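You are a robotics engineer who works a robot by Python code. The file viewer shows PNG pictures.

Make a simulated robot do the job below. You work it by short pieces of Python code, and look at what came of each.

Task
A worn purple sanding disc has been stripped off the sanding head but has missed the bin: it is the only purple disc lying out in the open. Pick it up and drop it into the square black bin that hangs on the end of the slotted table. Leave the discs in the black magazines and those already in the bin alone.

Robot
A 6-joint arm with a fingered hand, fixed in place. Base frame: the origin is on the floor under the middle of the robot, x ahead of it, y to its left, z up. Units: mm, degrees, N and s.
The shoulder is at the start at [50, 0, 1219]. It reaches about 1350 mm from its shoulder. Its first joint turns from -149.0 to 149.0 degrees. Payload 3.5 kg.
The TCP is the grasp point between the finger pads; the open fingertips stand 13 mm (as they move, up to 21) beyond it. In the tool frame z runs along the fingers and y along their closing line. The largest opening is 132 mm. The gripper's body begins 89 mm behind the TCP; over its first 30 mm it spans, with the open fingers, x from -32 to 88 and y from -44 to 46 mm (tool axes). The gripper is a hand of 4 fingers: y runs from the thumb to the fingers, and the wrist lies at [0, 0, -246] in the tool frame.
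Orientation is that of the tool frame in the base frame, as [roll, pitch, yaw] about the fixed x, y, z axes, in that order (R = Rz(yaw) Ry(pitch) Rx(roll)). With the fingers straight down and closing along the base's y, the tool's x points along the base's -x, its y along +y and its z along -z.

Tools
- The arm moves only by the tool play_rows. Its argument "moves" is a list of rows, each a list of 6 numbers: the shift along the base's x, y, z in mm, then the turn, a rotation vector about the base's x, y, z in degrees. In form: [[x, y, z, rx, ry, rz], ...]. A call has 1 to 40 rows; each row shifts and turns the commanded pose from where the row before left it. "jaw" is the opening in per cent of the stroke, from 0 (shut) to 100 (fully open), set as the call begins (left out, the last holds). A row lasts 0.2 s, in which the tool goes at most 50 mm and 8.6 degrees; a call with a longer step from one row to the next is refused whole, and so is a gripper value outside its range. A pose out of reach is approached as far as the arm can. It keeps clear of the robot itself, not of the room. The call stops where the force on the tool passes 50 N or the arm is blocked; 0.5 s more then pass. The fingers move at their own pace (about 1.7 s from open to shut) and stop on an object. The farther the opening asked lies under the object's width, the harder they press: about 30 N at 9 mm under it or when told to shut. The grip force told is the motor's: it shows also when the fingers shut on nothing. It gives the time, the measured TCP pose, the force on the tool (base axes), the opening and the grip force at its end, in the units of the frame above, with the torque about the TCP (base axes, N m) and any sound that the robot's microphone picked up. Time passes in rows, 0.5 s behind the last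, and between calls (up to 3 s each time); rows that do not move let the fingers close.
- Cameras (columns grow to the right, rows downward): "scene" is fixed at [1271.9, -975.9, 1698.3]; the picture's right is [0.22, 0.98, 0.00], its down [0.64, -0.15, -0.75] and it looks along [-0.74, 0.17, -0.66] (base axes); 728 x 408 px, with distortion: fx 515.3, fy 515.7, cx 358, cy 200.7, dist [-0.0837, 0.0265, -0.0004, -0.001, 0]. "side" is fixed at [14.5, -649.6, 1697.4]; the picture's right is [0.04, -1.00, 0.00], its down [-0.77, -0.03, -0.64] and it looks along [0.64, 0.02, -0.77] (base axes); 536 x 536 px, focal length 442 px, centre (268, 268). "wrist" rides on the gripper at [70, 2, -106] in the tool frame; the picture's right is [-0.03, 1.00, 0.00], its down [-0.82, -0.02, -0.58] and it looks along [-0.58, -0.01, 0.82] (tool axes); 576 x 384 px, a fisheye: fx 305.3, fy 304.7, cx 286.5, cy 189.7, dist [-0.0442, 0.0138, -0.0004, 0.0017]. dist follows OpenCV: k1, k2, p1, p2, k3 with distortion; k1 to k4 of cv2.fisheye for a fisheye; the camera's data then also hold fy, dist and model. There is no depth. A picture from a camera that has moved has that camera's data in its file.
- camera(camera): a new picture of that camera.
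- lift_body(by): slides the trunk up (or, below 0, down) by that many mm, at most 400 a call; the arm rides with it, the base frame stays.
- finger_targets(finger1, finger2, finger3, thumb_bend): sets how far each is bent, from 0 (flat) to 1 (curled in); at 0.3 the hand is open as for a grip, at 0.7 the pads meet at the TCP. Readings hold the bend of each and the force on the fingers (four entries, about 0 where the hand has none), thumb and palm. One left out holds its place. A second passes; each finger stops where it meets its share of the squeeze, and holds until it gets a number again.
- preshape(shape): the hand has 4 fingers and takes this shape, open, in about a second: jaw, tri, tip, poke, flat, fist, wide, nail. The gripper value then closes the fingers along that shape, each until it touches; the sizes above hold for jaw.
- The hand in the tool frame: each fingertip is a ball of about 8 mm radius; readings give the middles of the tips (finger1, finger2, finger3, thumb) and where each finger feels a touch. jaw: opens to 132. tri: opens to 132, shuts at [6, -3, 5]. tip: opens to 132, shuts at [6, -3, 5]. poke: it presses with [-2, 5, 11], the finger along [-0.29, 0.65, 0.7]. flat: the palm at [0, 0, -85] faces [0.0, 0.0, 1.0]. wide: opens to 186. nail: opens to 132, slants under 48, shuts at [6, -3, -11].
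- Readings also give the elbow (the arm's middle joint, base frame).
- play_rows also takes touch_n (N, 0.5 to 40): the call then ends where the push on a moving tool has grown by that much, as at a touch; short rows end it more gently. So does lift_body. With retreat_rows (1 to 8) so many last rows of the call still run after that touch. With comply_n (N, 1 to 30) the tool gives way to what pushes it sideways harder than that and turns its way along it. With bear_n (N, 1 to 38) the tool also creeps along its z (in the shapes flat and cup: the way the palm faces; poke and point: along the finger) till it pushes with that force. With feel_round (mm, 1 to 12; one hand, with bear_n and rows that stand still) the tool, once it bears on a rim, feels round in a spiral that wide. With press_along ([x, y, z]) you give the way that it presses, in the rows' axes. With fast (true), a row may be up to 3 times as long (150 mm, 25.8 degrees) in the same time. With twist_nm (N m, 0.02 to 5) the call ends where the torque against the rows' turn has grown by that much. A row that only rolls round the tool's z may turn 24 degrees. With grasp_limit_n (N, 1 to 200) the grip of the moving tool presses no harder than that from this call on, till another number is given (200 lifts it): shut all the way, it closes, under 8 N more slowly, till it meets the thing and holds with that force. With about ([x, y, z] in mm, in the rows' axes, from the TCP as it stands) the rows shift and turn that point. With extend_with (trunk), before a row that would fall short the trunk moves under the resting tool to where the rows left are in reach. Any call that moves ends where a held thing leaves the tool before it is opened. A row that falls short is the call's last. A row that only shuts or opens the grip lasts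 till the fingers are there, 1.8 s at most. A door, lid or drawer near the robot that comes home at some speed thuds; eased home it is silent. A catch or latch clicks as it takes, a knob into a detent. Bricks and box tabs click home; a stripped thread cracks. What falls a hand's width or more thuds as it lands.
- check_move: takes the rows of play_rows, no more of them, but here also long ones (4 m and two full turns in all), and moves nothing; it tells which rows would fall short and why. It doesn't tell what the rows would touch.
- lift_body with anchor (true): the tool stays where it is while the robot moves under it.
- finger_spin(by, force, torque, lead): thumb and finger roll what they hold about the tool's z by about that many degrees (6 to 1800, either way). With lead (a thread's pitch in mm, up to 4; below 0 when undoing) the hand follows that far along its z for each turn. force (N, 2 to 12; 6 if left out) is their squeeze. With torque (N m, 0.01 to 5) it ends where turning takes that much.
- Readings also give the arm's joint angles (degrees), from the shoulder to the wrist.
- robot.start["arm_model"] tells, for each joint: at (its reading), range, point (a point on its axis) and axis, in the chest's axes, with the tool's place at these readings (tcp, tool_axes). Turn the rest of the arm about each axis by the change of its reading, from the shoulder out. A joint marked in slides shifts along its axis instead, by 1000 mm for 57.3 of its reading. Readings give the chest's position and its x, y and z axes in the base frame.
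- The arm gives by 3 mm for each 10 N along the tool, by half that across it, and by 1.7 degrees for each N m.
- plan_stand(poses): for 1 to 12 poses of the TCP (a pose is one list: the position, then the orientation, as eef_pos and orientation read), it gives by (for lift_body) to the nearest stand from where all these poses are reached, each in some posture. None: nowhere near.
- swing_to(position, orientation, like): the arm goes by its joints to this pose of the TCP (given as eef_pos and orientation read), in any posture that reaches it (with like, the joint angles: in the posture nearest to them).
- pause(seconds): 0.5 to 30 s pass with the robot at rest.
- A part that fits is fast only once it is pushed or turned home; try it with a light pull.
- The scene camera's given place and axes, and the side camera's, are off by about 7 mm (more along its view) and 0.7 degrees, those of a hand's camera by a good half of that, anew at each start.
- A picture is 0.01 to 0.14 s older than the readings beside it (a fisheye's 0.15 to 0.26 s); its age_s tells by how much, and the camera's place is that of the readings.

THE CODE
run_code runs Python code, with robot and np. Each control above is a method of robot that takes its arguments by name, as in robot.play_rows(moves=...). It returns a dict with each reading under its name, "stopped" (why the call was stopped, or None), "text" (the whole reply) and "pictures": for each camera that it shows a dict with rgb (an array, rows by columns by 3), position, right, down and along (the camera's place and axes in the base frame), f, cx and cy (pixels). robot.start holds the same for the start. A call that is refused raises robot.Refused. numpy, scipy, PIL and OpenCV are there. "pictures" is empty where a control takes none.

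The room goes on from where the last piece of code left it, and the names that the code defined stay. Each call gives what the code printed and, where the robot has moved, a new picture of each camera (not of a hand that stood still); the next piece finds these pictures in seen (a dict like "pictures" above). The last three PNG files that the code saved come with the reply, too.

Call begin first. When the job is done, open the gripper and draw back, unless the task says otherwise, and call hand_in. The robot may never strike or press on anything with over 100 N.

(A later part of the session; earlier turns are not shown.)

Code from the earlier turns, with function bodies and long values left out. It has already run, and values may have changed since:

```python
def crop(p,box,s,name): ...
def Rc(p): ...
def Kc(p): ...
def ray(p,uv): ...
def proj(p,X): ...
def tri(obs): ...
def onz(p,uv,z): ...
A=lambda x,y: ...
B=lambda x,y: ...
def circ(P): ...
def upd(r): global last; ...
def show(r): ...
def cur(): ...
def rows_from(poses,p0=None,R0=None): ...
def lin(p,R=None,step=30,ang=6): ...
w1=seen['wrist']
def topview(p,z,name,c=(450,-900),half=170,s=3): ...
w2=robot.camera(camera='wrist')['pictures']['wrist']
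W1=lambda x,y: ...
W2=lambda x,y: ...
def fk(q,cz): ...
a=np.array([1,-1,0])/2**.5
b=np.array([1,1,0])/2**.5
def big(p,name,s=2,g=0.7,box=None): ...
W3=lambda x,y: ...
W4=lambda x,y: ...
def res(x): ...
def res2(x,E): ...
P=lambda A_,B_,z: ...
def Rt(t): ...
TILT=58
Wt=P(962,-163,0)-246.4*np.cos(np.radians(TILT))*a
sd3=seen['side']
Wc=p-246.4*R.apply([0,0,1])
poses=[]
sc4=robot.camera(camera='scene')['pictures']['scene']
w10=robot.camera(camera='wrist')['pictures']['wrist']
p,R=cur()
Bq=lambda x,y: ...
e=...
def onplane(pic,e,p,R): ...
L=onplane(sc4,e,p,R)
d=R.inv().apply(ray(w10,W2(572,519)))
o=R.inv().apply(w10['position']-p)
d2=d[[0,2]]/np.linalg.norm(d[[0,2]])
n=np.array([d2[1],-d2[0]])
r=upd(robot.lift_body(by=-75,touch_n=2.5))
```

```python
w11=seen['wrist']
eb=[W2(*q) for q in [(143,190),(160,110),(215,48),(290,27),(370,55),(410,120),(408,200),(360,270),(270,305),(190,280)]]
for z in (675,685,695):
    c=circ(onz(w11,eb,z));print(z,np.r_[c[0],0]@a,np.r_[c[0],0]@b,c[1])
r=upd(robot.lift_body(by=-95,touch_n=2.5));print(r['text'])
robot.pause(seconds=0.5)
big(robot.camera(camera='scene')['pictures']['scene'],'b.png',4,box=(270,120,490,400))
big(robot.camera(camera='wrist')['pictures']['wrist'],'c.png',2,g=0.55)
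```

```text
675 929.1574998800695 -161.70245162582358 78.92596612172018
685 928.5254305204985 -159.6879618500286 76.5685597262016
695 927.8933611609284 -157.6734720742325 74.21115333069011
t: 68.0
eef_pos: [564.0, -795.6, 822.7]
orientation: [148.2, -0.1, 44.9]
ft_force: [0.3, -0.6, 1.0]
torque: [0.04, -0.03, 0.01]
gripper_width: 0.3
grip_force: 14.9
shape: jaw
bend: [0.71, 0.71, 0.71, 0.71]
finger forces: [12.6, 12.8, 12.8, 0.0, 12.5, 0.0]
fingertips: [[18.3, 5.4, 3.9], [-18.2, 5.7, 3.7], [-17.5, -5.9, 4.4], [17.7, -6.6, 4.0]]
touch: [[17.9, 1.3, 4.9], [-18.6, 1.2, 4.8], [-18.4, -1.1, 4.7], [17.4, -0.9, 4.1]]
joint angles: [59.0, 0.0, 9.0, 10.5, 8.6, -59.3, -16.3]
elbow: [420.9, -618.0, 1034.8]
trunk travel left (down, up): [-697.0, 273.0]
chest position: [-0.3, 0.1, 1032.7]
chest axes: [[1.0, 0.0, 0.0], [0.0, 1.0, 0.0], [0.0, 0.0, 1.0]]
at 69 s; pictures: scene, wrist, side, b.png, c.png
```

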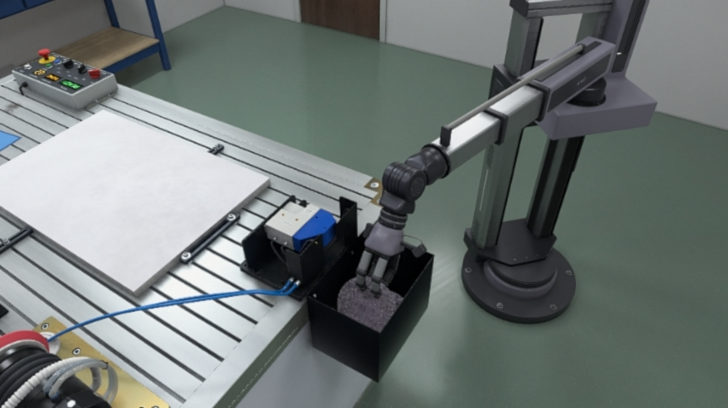

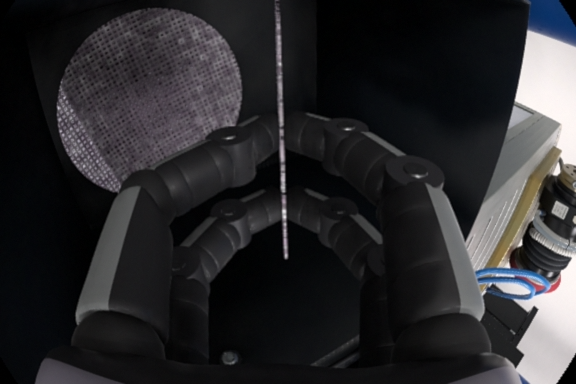

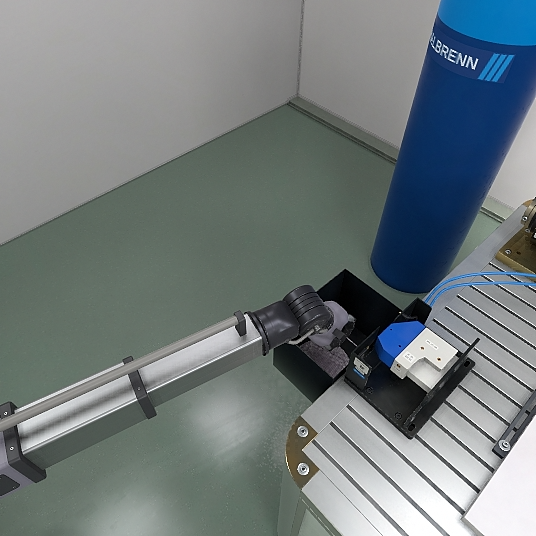

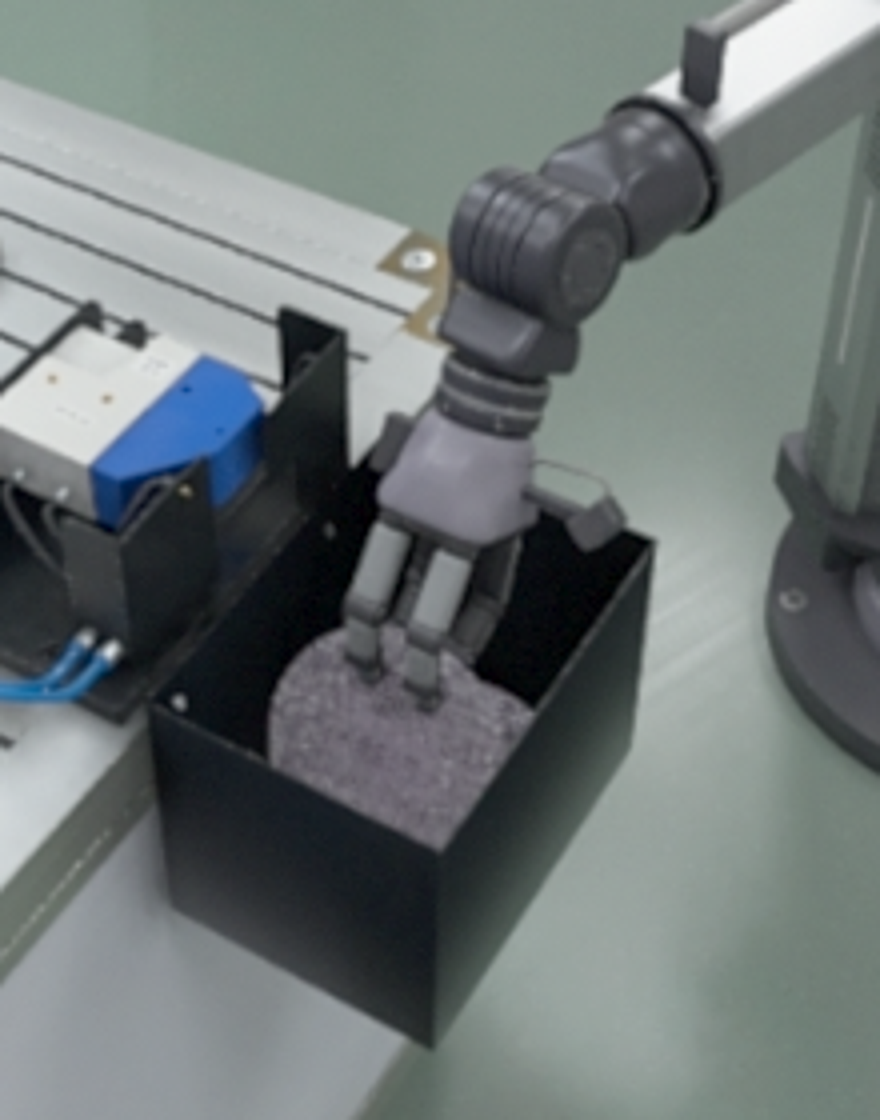

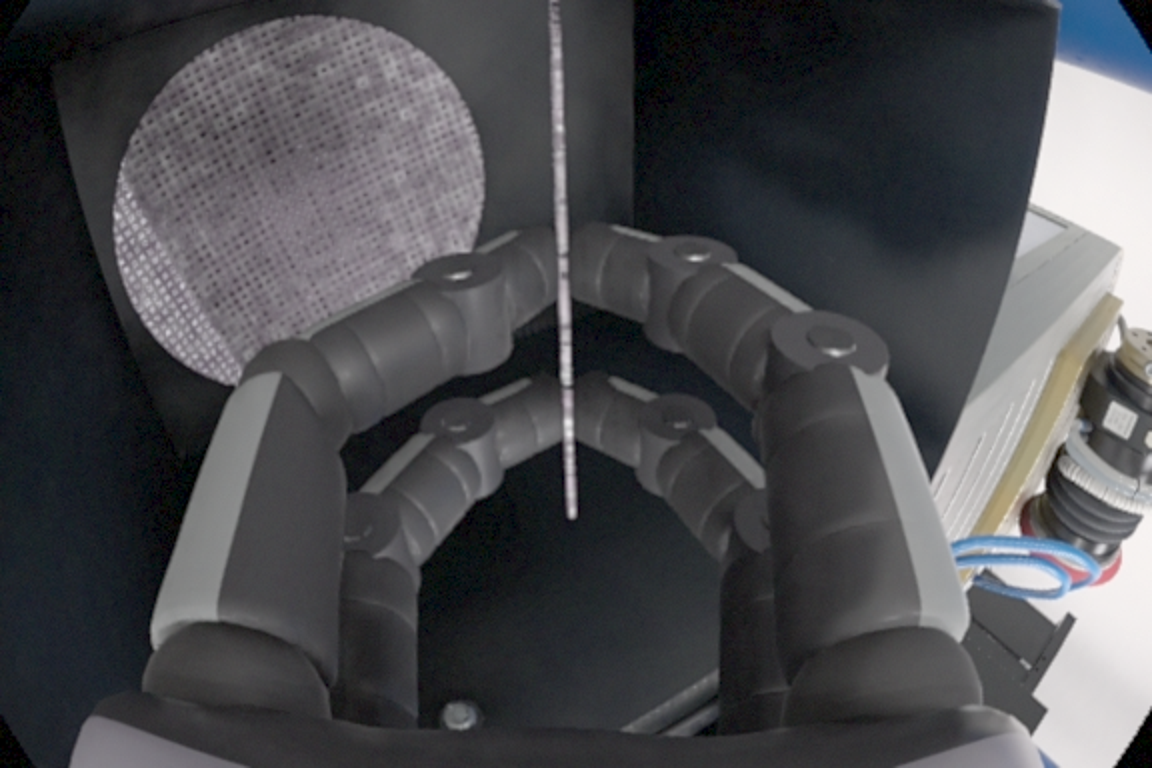

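```python
r=upd(robot.play_rows(moves=[[0]*6]*6,jaw=30));print(r['text'])
robot.pause(seconds=1)
big(robot.camera(camera='scene')['pictures']['scene'],'b.png',4,box=(270,120,490,400))
big(robot.camera(camera='wrist')['pictures']['wrist'],'c.png',2,g=0.55)
```

```text
t: 70.9
eef_pos: [564.0, -795.6, 822.8]
orientation: [148.2, -0.1, 44.9]
ft_force: [-0.5, 0.0, -0.4]
mean force: [-0.05, 0.14, 0.15]
torque: [0.02, -0.01, -0.01]
gripper_width: 41.4
grip_force: 0.0
shape: jaw
bend: [0.58, 0.58, 0.58, 0.57]
finger forces: [0.0, 0.0, 0.0, 0.1, 0.1, 0.0]
fingertips: [[18.1, 27.6, 5.0], [-17.7, 26.7, 4.3], [-17.7, -27.9, 4.6], [17.8, -28.0, 5.1]]
joint angles: [59.0, 0.0, 9.0, 10.5, 8.6, -59.3, -16.3]
elbow: [420.9, -618.0, 1034.8]
joints allow a turn about the tool's z of: [180.0, -150.0]
trunk travel left (down, up): [-697.0, 273.0]
chest position: [-0.3, 0.1, 1032.8]
chest axes: [[1.0, 0.0, 0.0], [0.0, 1.0, 0.0], [0.0, 0.0, 1.0]]
at 72 s; pictures: scene, wrist, side, b.png, c.png
```

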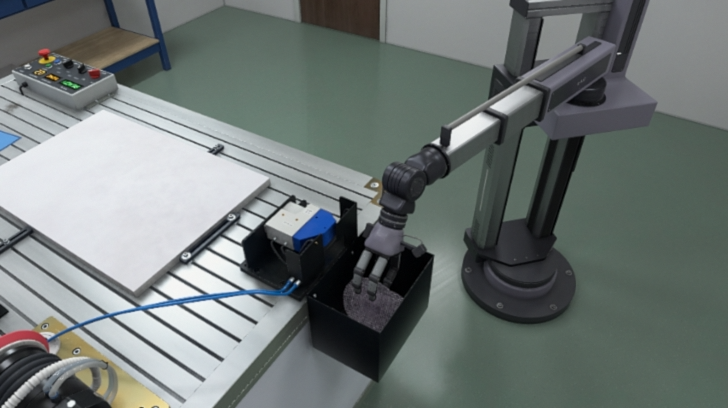

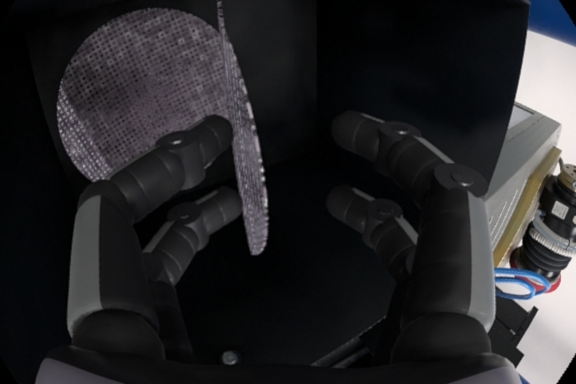

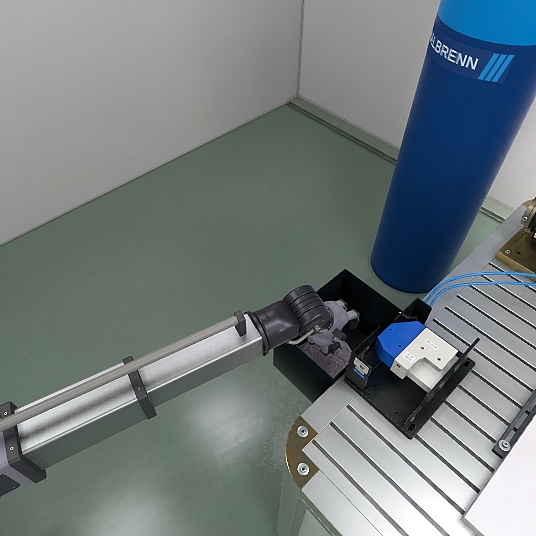

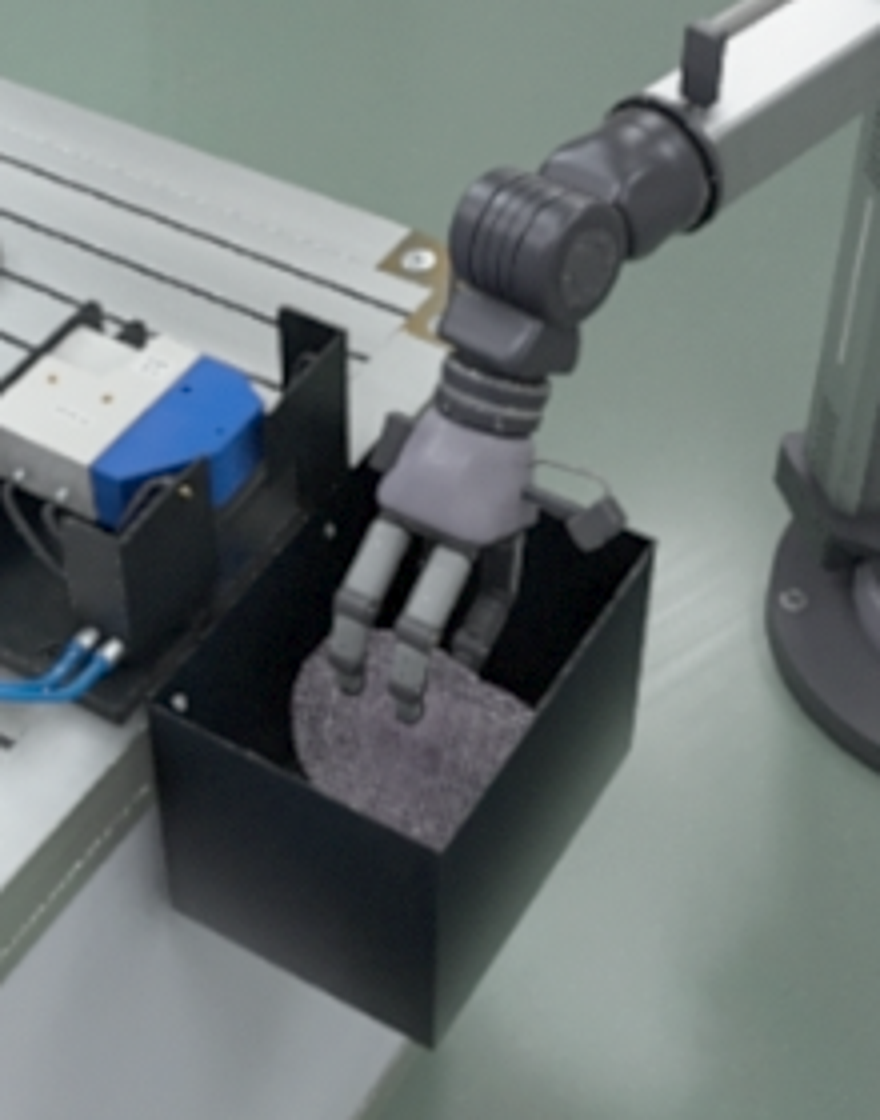

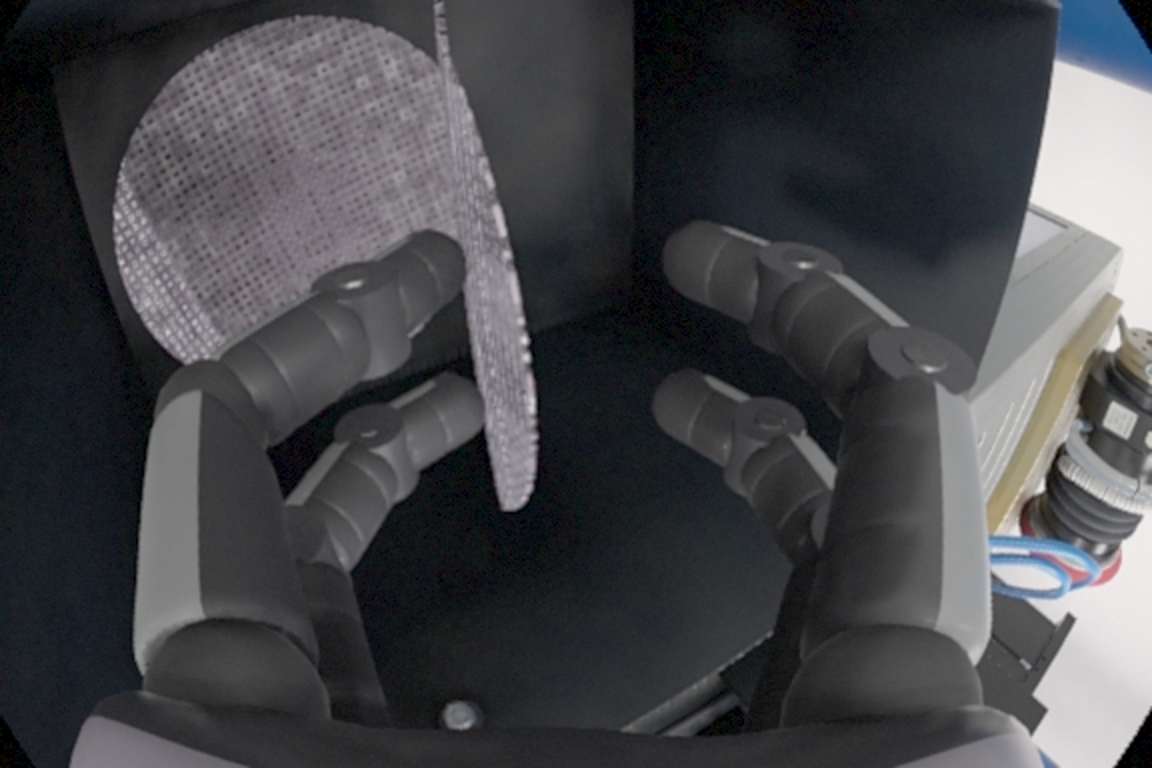

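```python
r=upd(robot.play_rows(moves=[list(-4*a)+[0,0,0]]*2,touch_n=3));show(r)
r=upd(robot.lift_body(by=60,touch_n=4));print(r['text'])
robot.pause(seconds=1)
big(robot.camera(camera='wrist')['pictures']['wrist'],'c.png',2,g=0.55)
```

```text
{'stopped': None, 't': 72.7, 'eef_pos': [558.3, -789.7, 823.2], 'orientation': [148.2, -0.1, 44.9], 'ft_force': [-0.4, 0.2, 0.2], 'torque': [0.04, -0.01, 0.0], 'gripper_width': 41.4, 'grip_force': 0.2, 'joint angles': [59.2, 0.0, 8.8, 10.3, 8.7, -59.3, -16.5], 'finger forces': [0.1, 0.0, 0.0, 0.1, 0.0, 0.0], 'trunk travel left (down, up)': [-697.0, 273.0]}
t: 77.1
eef_pos: [558.0, -789.1, 882.6]
orientation: [148.2, -0.1, 44.9]
ft_force: [0.4, 0.5, 0.3]
torque: [-0.02, -0.02, -0.03]
gripper_width: 41.4
grip_force: 0.0
shape: jaw
bend: [0.58, 0.58, 0.58, 0.57]
finger forces: [0.1, 0.1, 0.0, 0.0, 0.1, 0.0]
fingertips: [[18.1, 27.6, 5.0], [-17.7, 26.7, 4.3], [-17.7, -27.9, 4.6], [17.8, -28.0, 5.1]]
joint angles: [59.2, 0.0, 8.8, 10.3, 8.7, -59.3, -16.5]
elbow: [413.1, -612.7, 1090.7]
trunk travel left (down, up): [-757.0, 213.0]
chest position: [-1.0, -0.6, 1092.7]
chest axes: [[1.0, 0.0, 0.0], [0.0, 1.0, 0.0], [0.0, 0.0, 1.0]]
at 78 s; pictures: scene, wrist, side, c.png
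```

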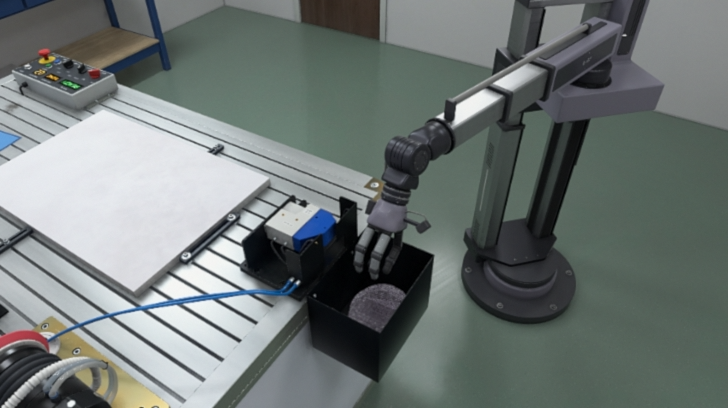

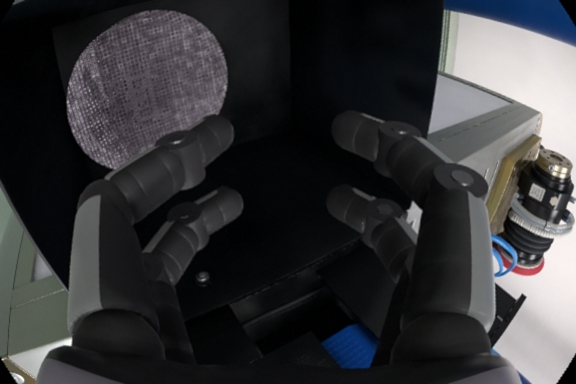

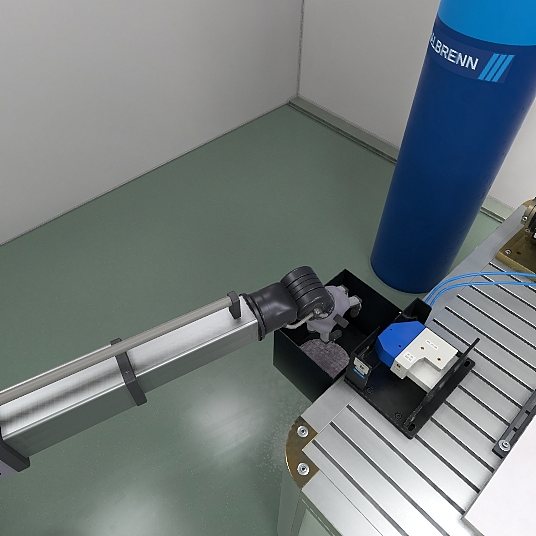

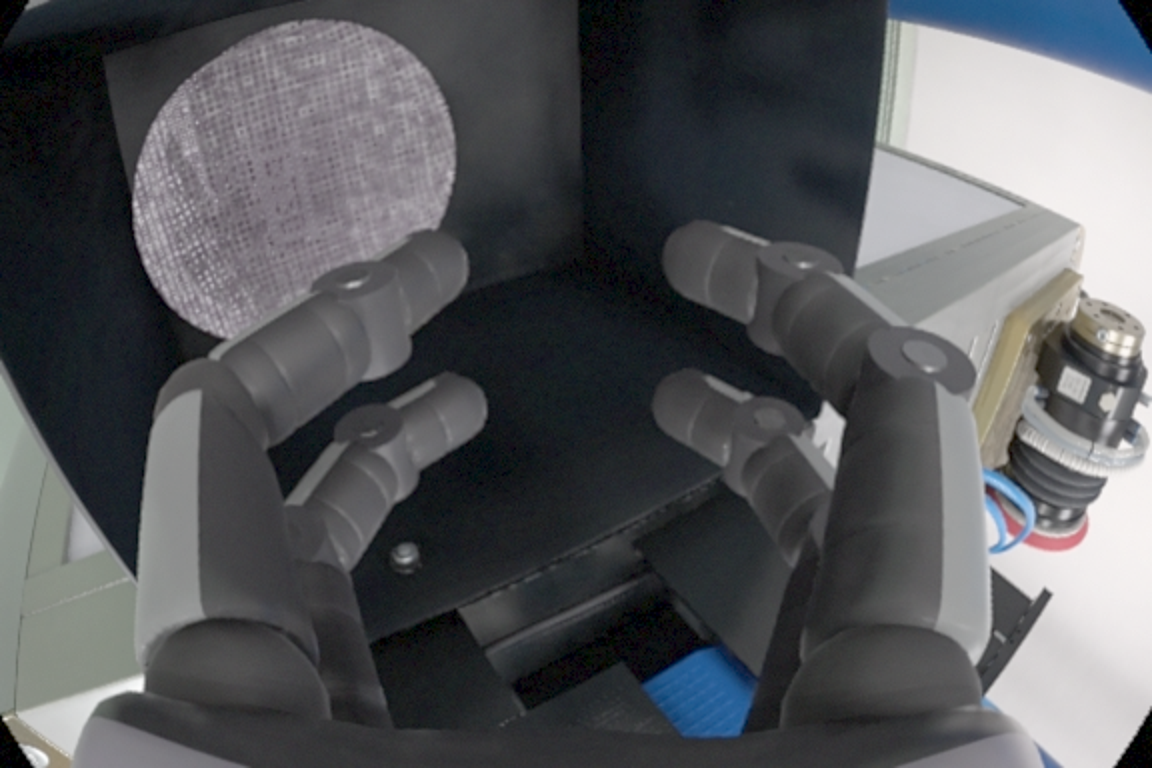

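```python
r=upd(robot.lift_body(by=195));show(r)
r=upd(robot.play_rows(moves=[[0]*6]*6,jaw=100))
wf=robot.camera(camera='wrist')['pictures']['wrist']
big(wf,'a.png',3,g=0.55,box=(0,0,320,260))
r=upd(robot.play_rows(moves=[list(-12*a+22*b)+[0,0,0]]*8));show(r)
robot.pause(seconds=2)
big(robot.camera(camera='scene')['pictures']['scene'],'b.png',4,box=(220,160,460,400))
big(robot.camera(camera='side')['pictures']['side'],'c.png',4,box=(260,250,510,500))
```

```text
{'stopped': None, 't': 80.9, 'eef_pos': [557.8, -790.0, 1078.1], 'orientation': [148.3, -0.1, 44.9], 'ft_force': [0.3, 0.2, -0.2], 'torque': [0.02, -0.01, 0.02], 'gripper_width': 41.4, 'grip_force': 0.0, 'joint angles': [59.2, 0.0, 8.8, 10.3, 8.7, -59.4, -16.5], 'finger forces': [0.1, 0.0, 0.1, 0.0, 0.0, 0.0], 'trunk travel left (down, up)': [-952.0, 18.0]}
{'stopped': None, 't': 85.6, 'eef_pos': [616.1, -597.1, 1078.0], 'orientation': [148.2, -0.1, 44.8], 'ft_force': [0.2, 0.7, 0.1], 'torque': [-0.01, 0.03, 0.0], 'gripper_width': 131.3, 'grip_force': 0.0, 'joint angles': [46.9, 0.0, 5.4, 6.8, 1.2, -58.2, -2.1], 'finger forces': [0.0, 0.0, 0.0, 0.0, 0.1, 0.0], 'trunk travel left (down, up)': [-952.0, 18.0]}
at 88 s; pictures: scene, wrist, side, a.png, b.png, c.png
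```

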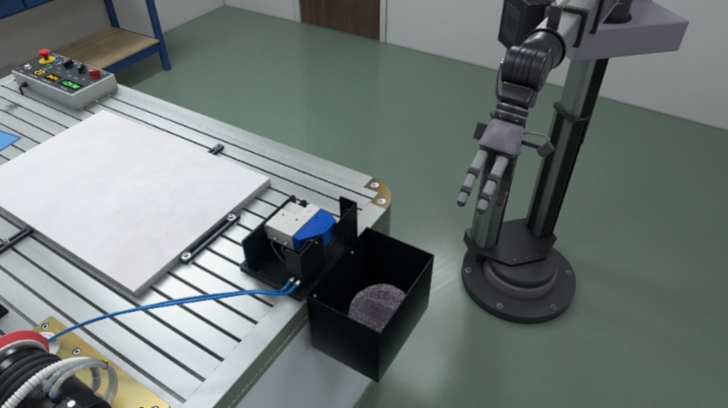

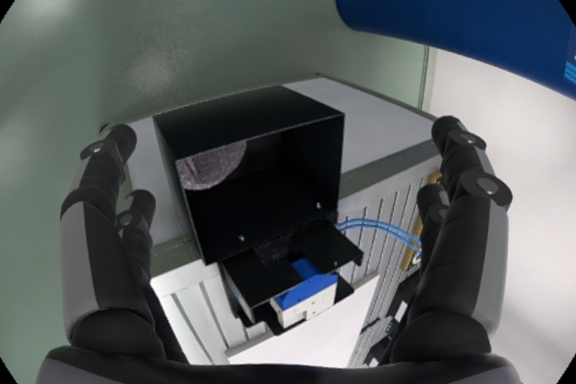

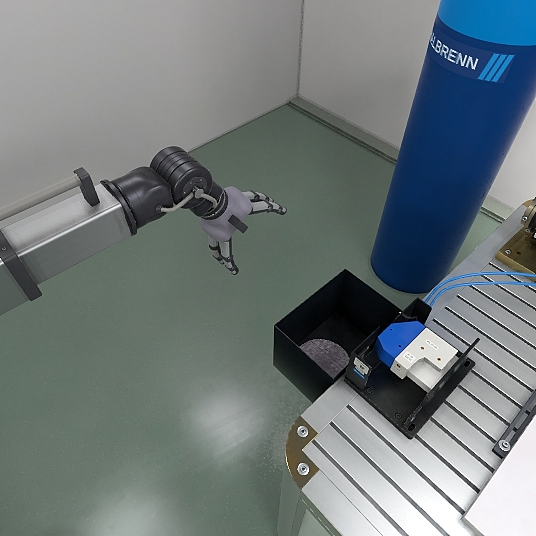

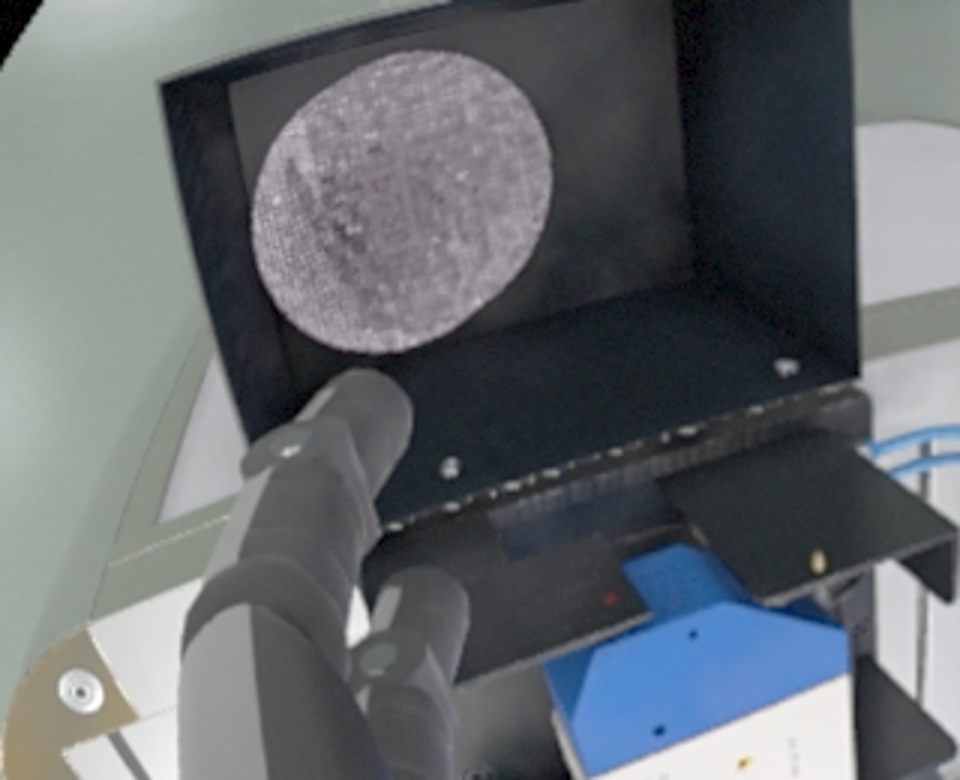

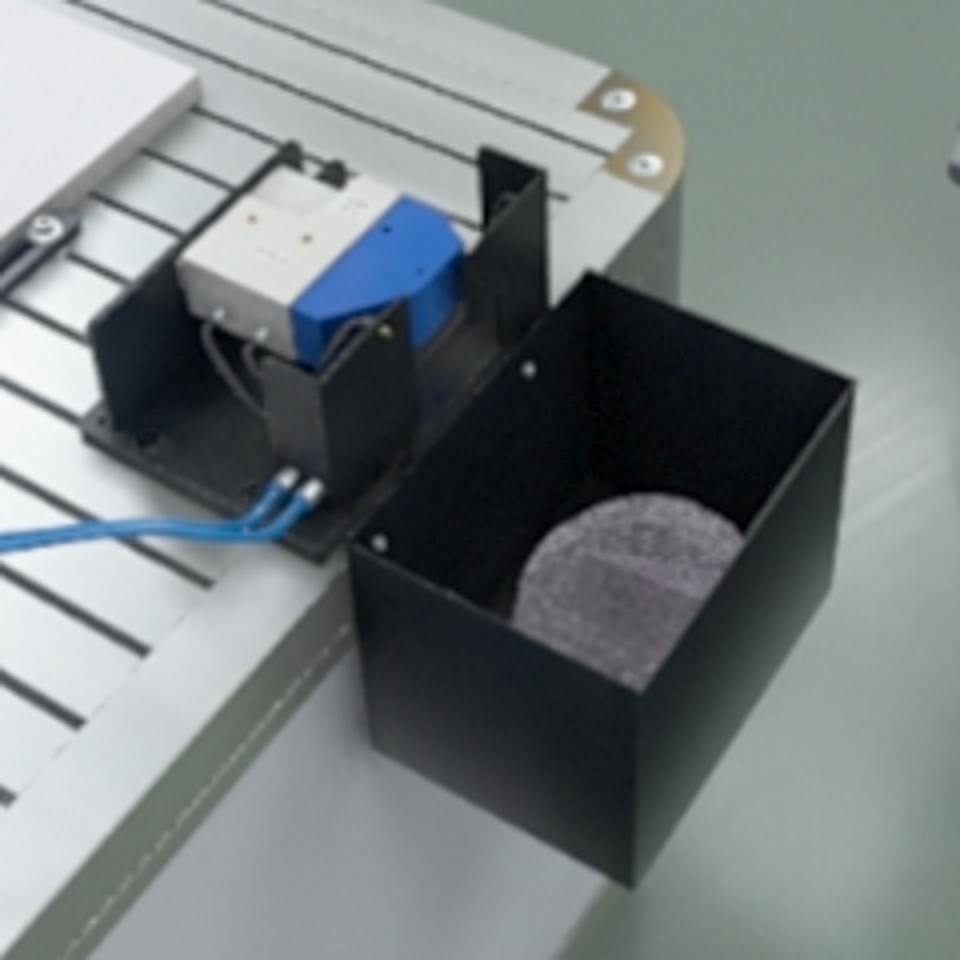

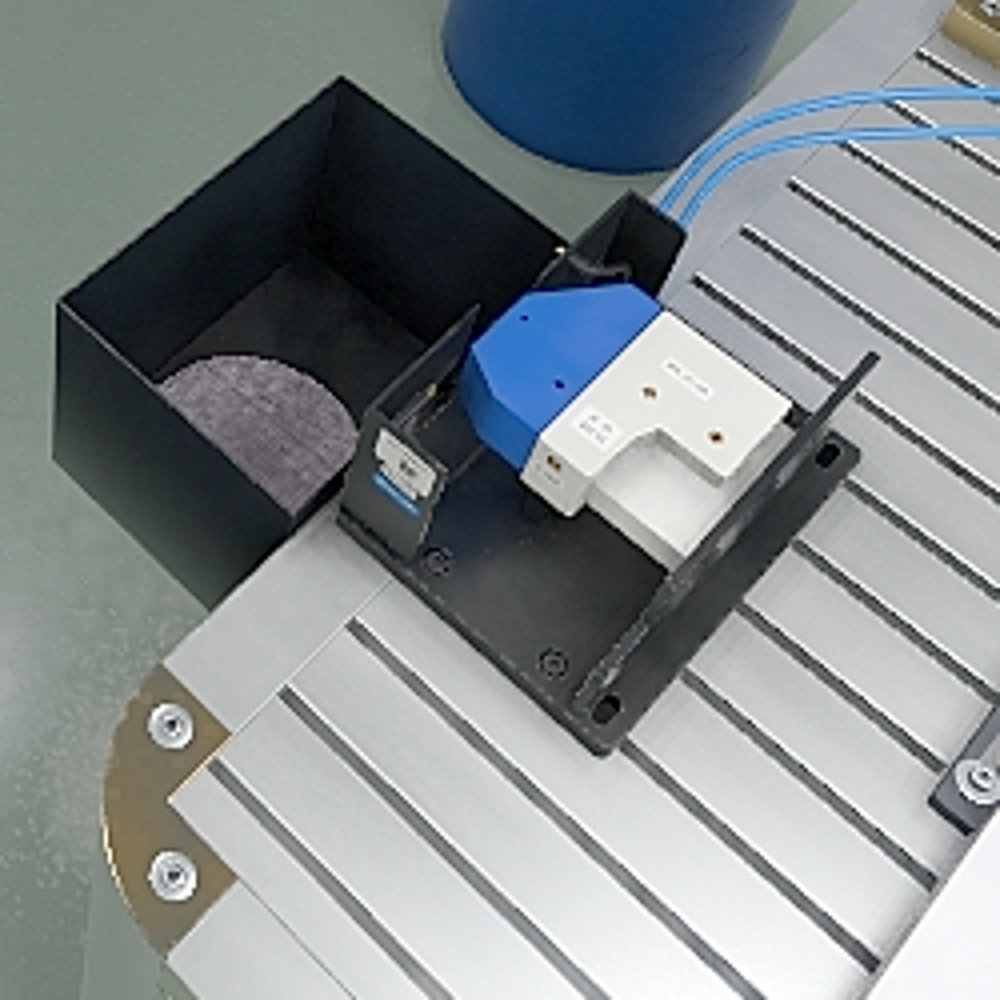

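Request:
hand_in()

```text
Handed in.
```

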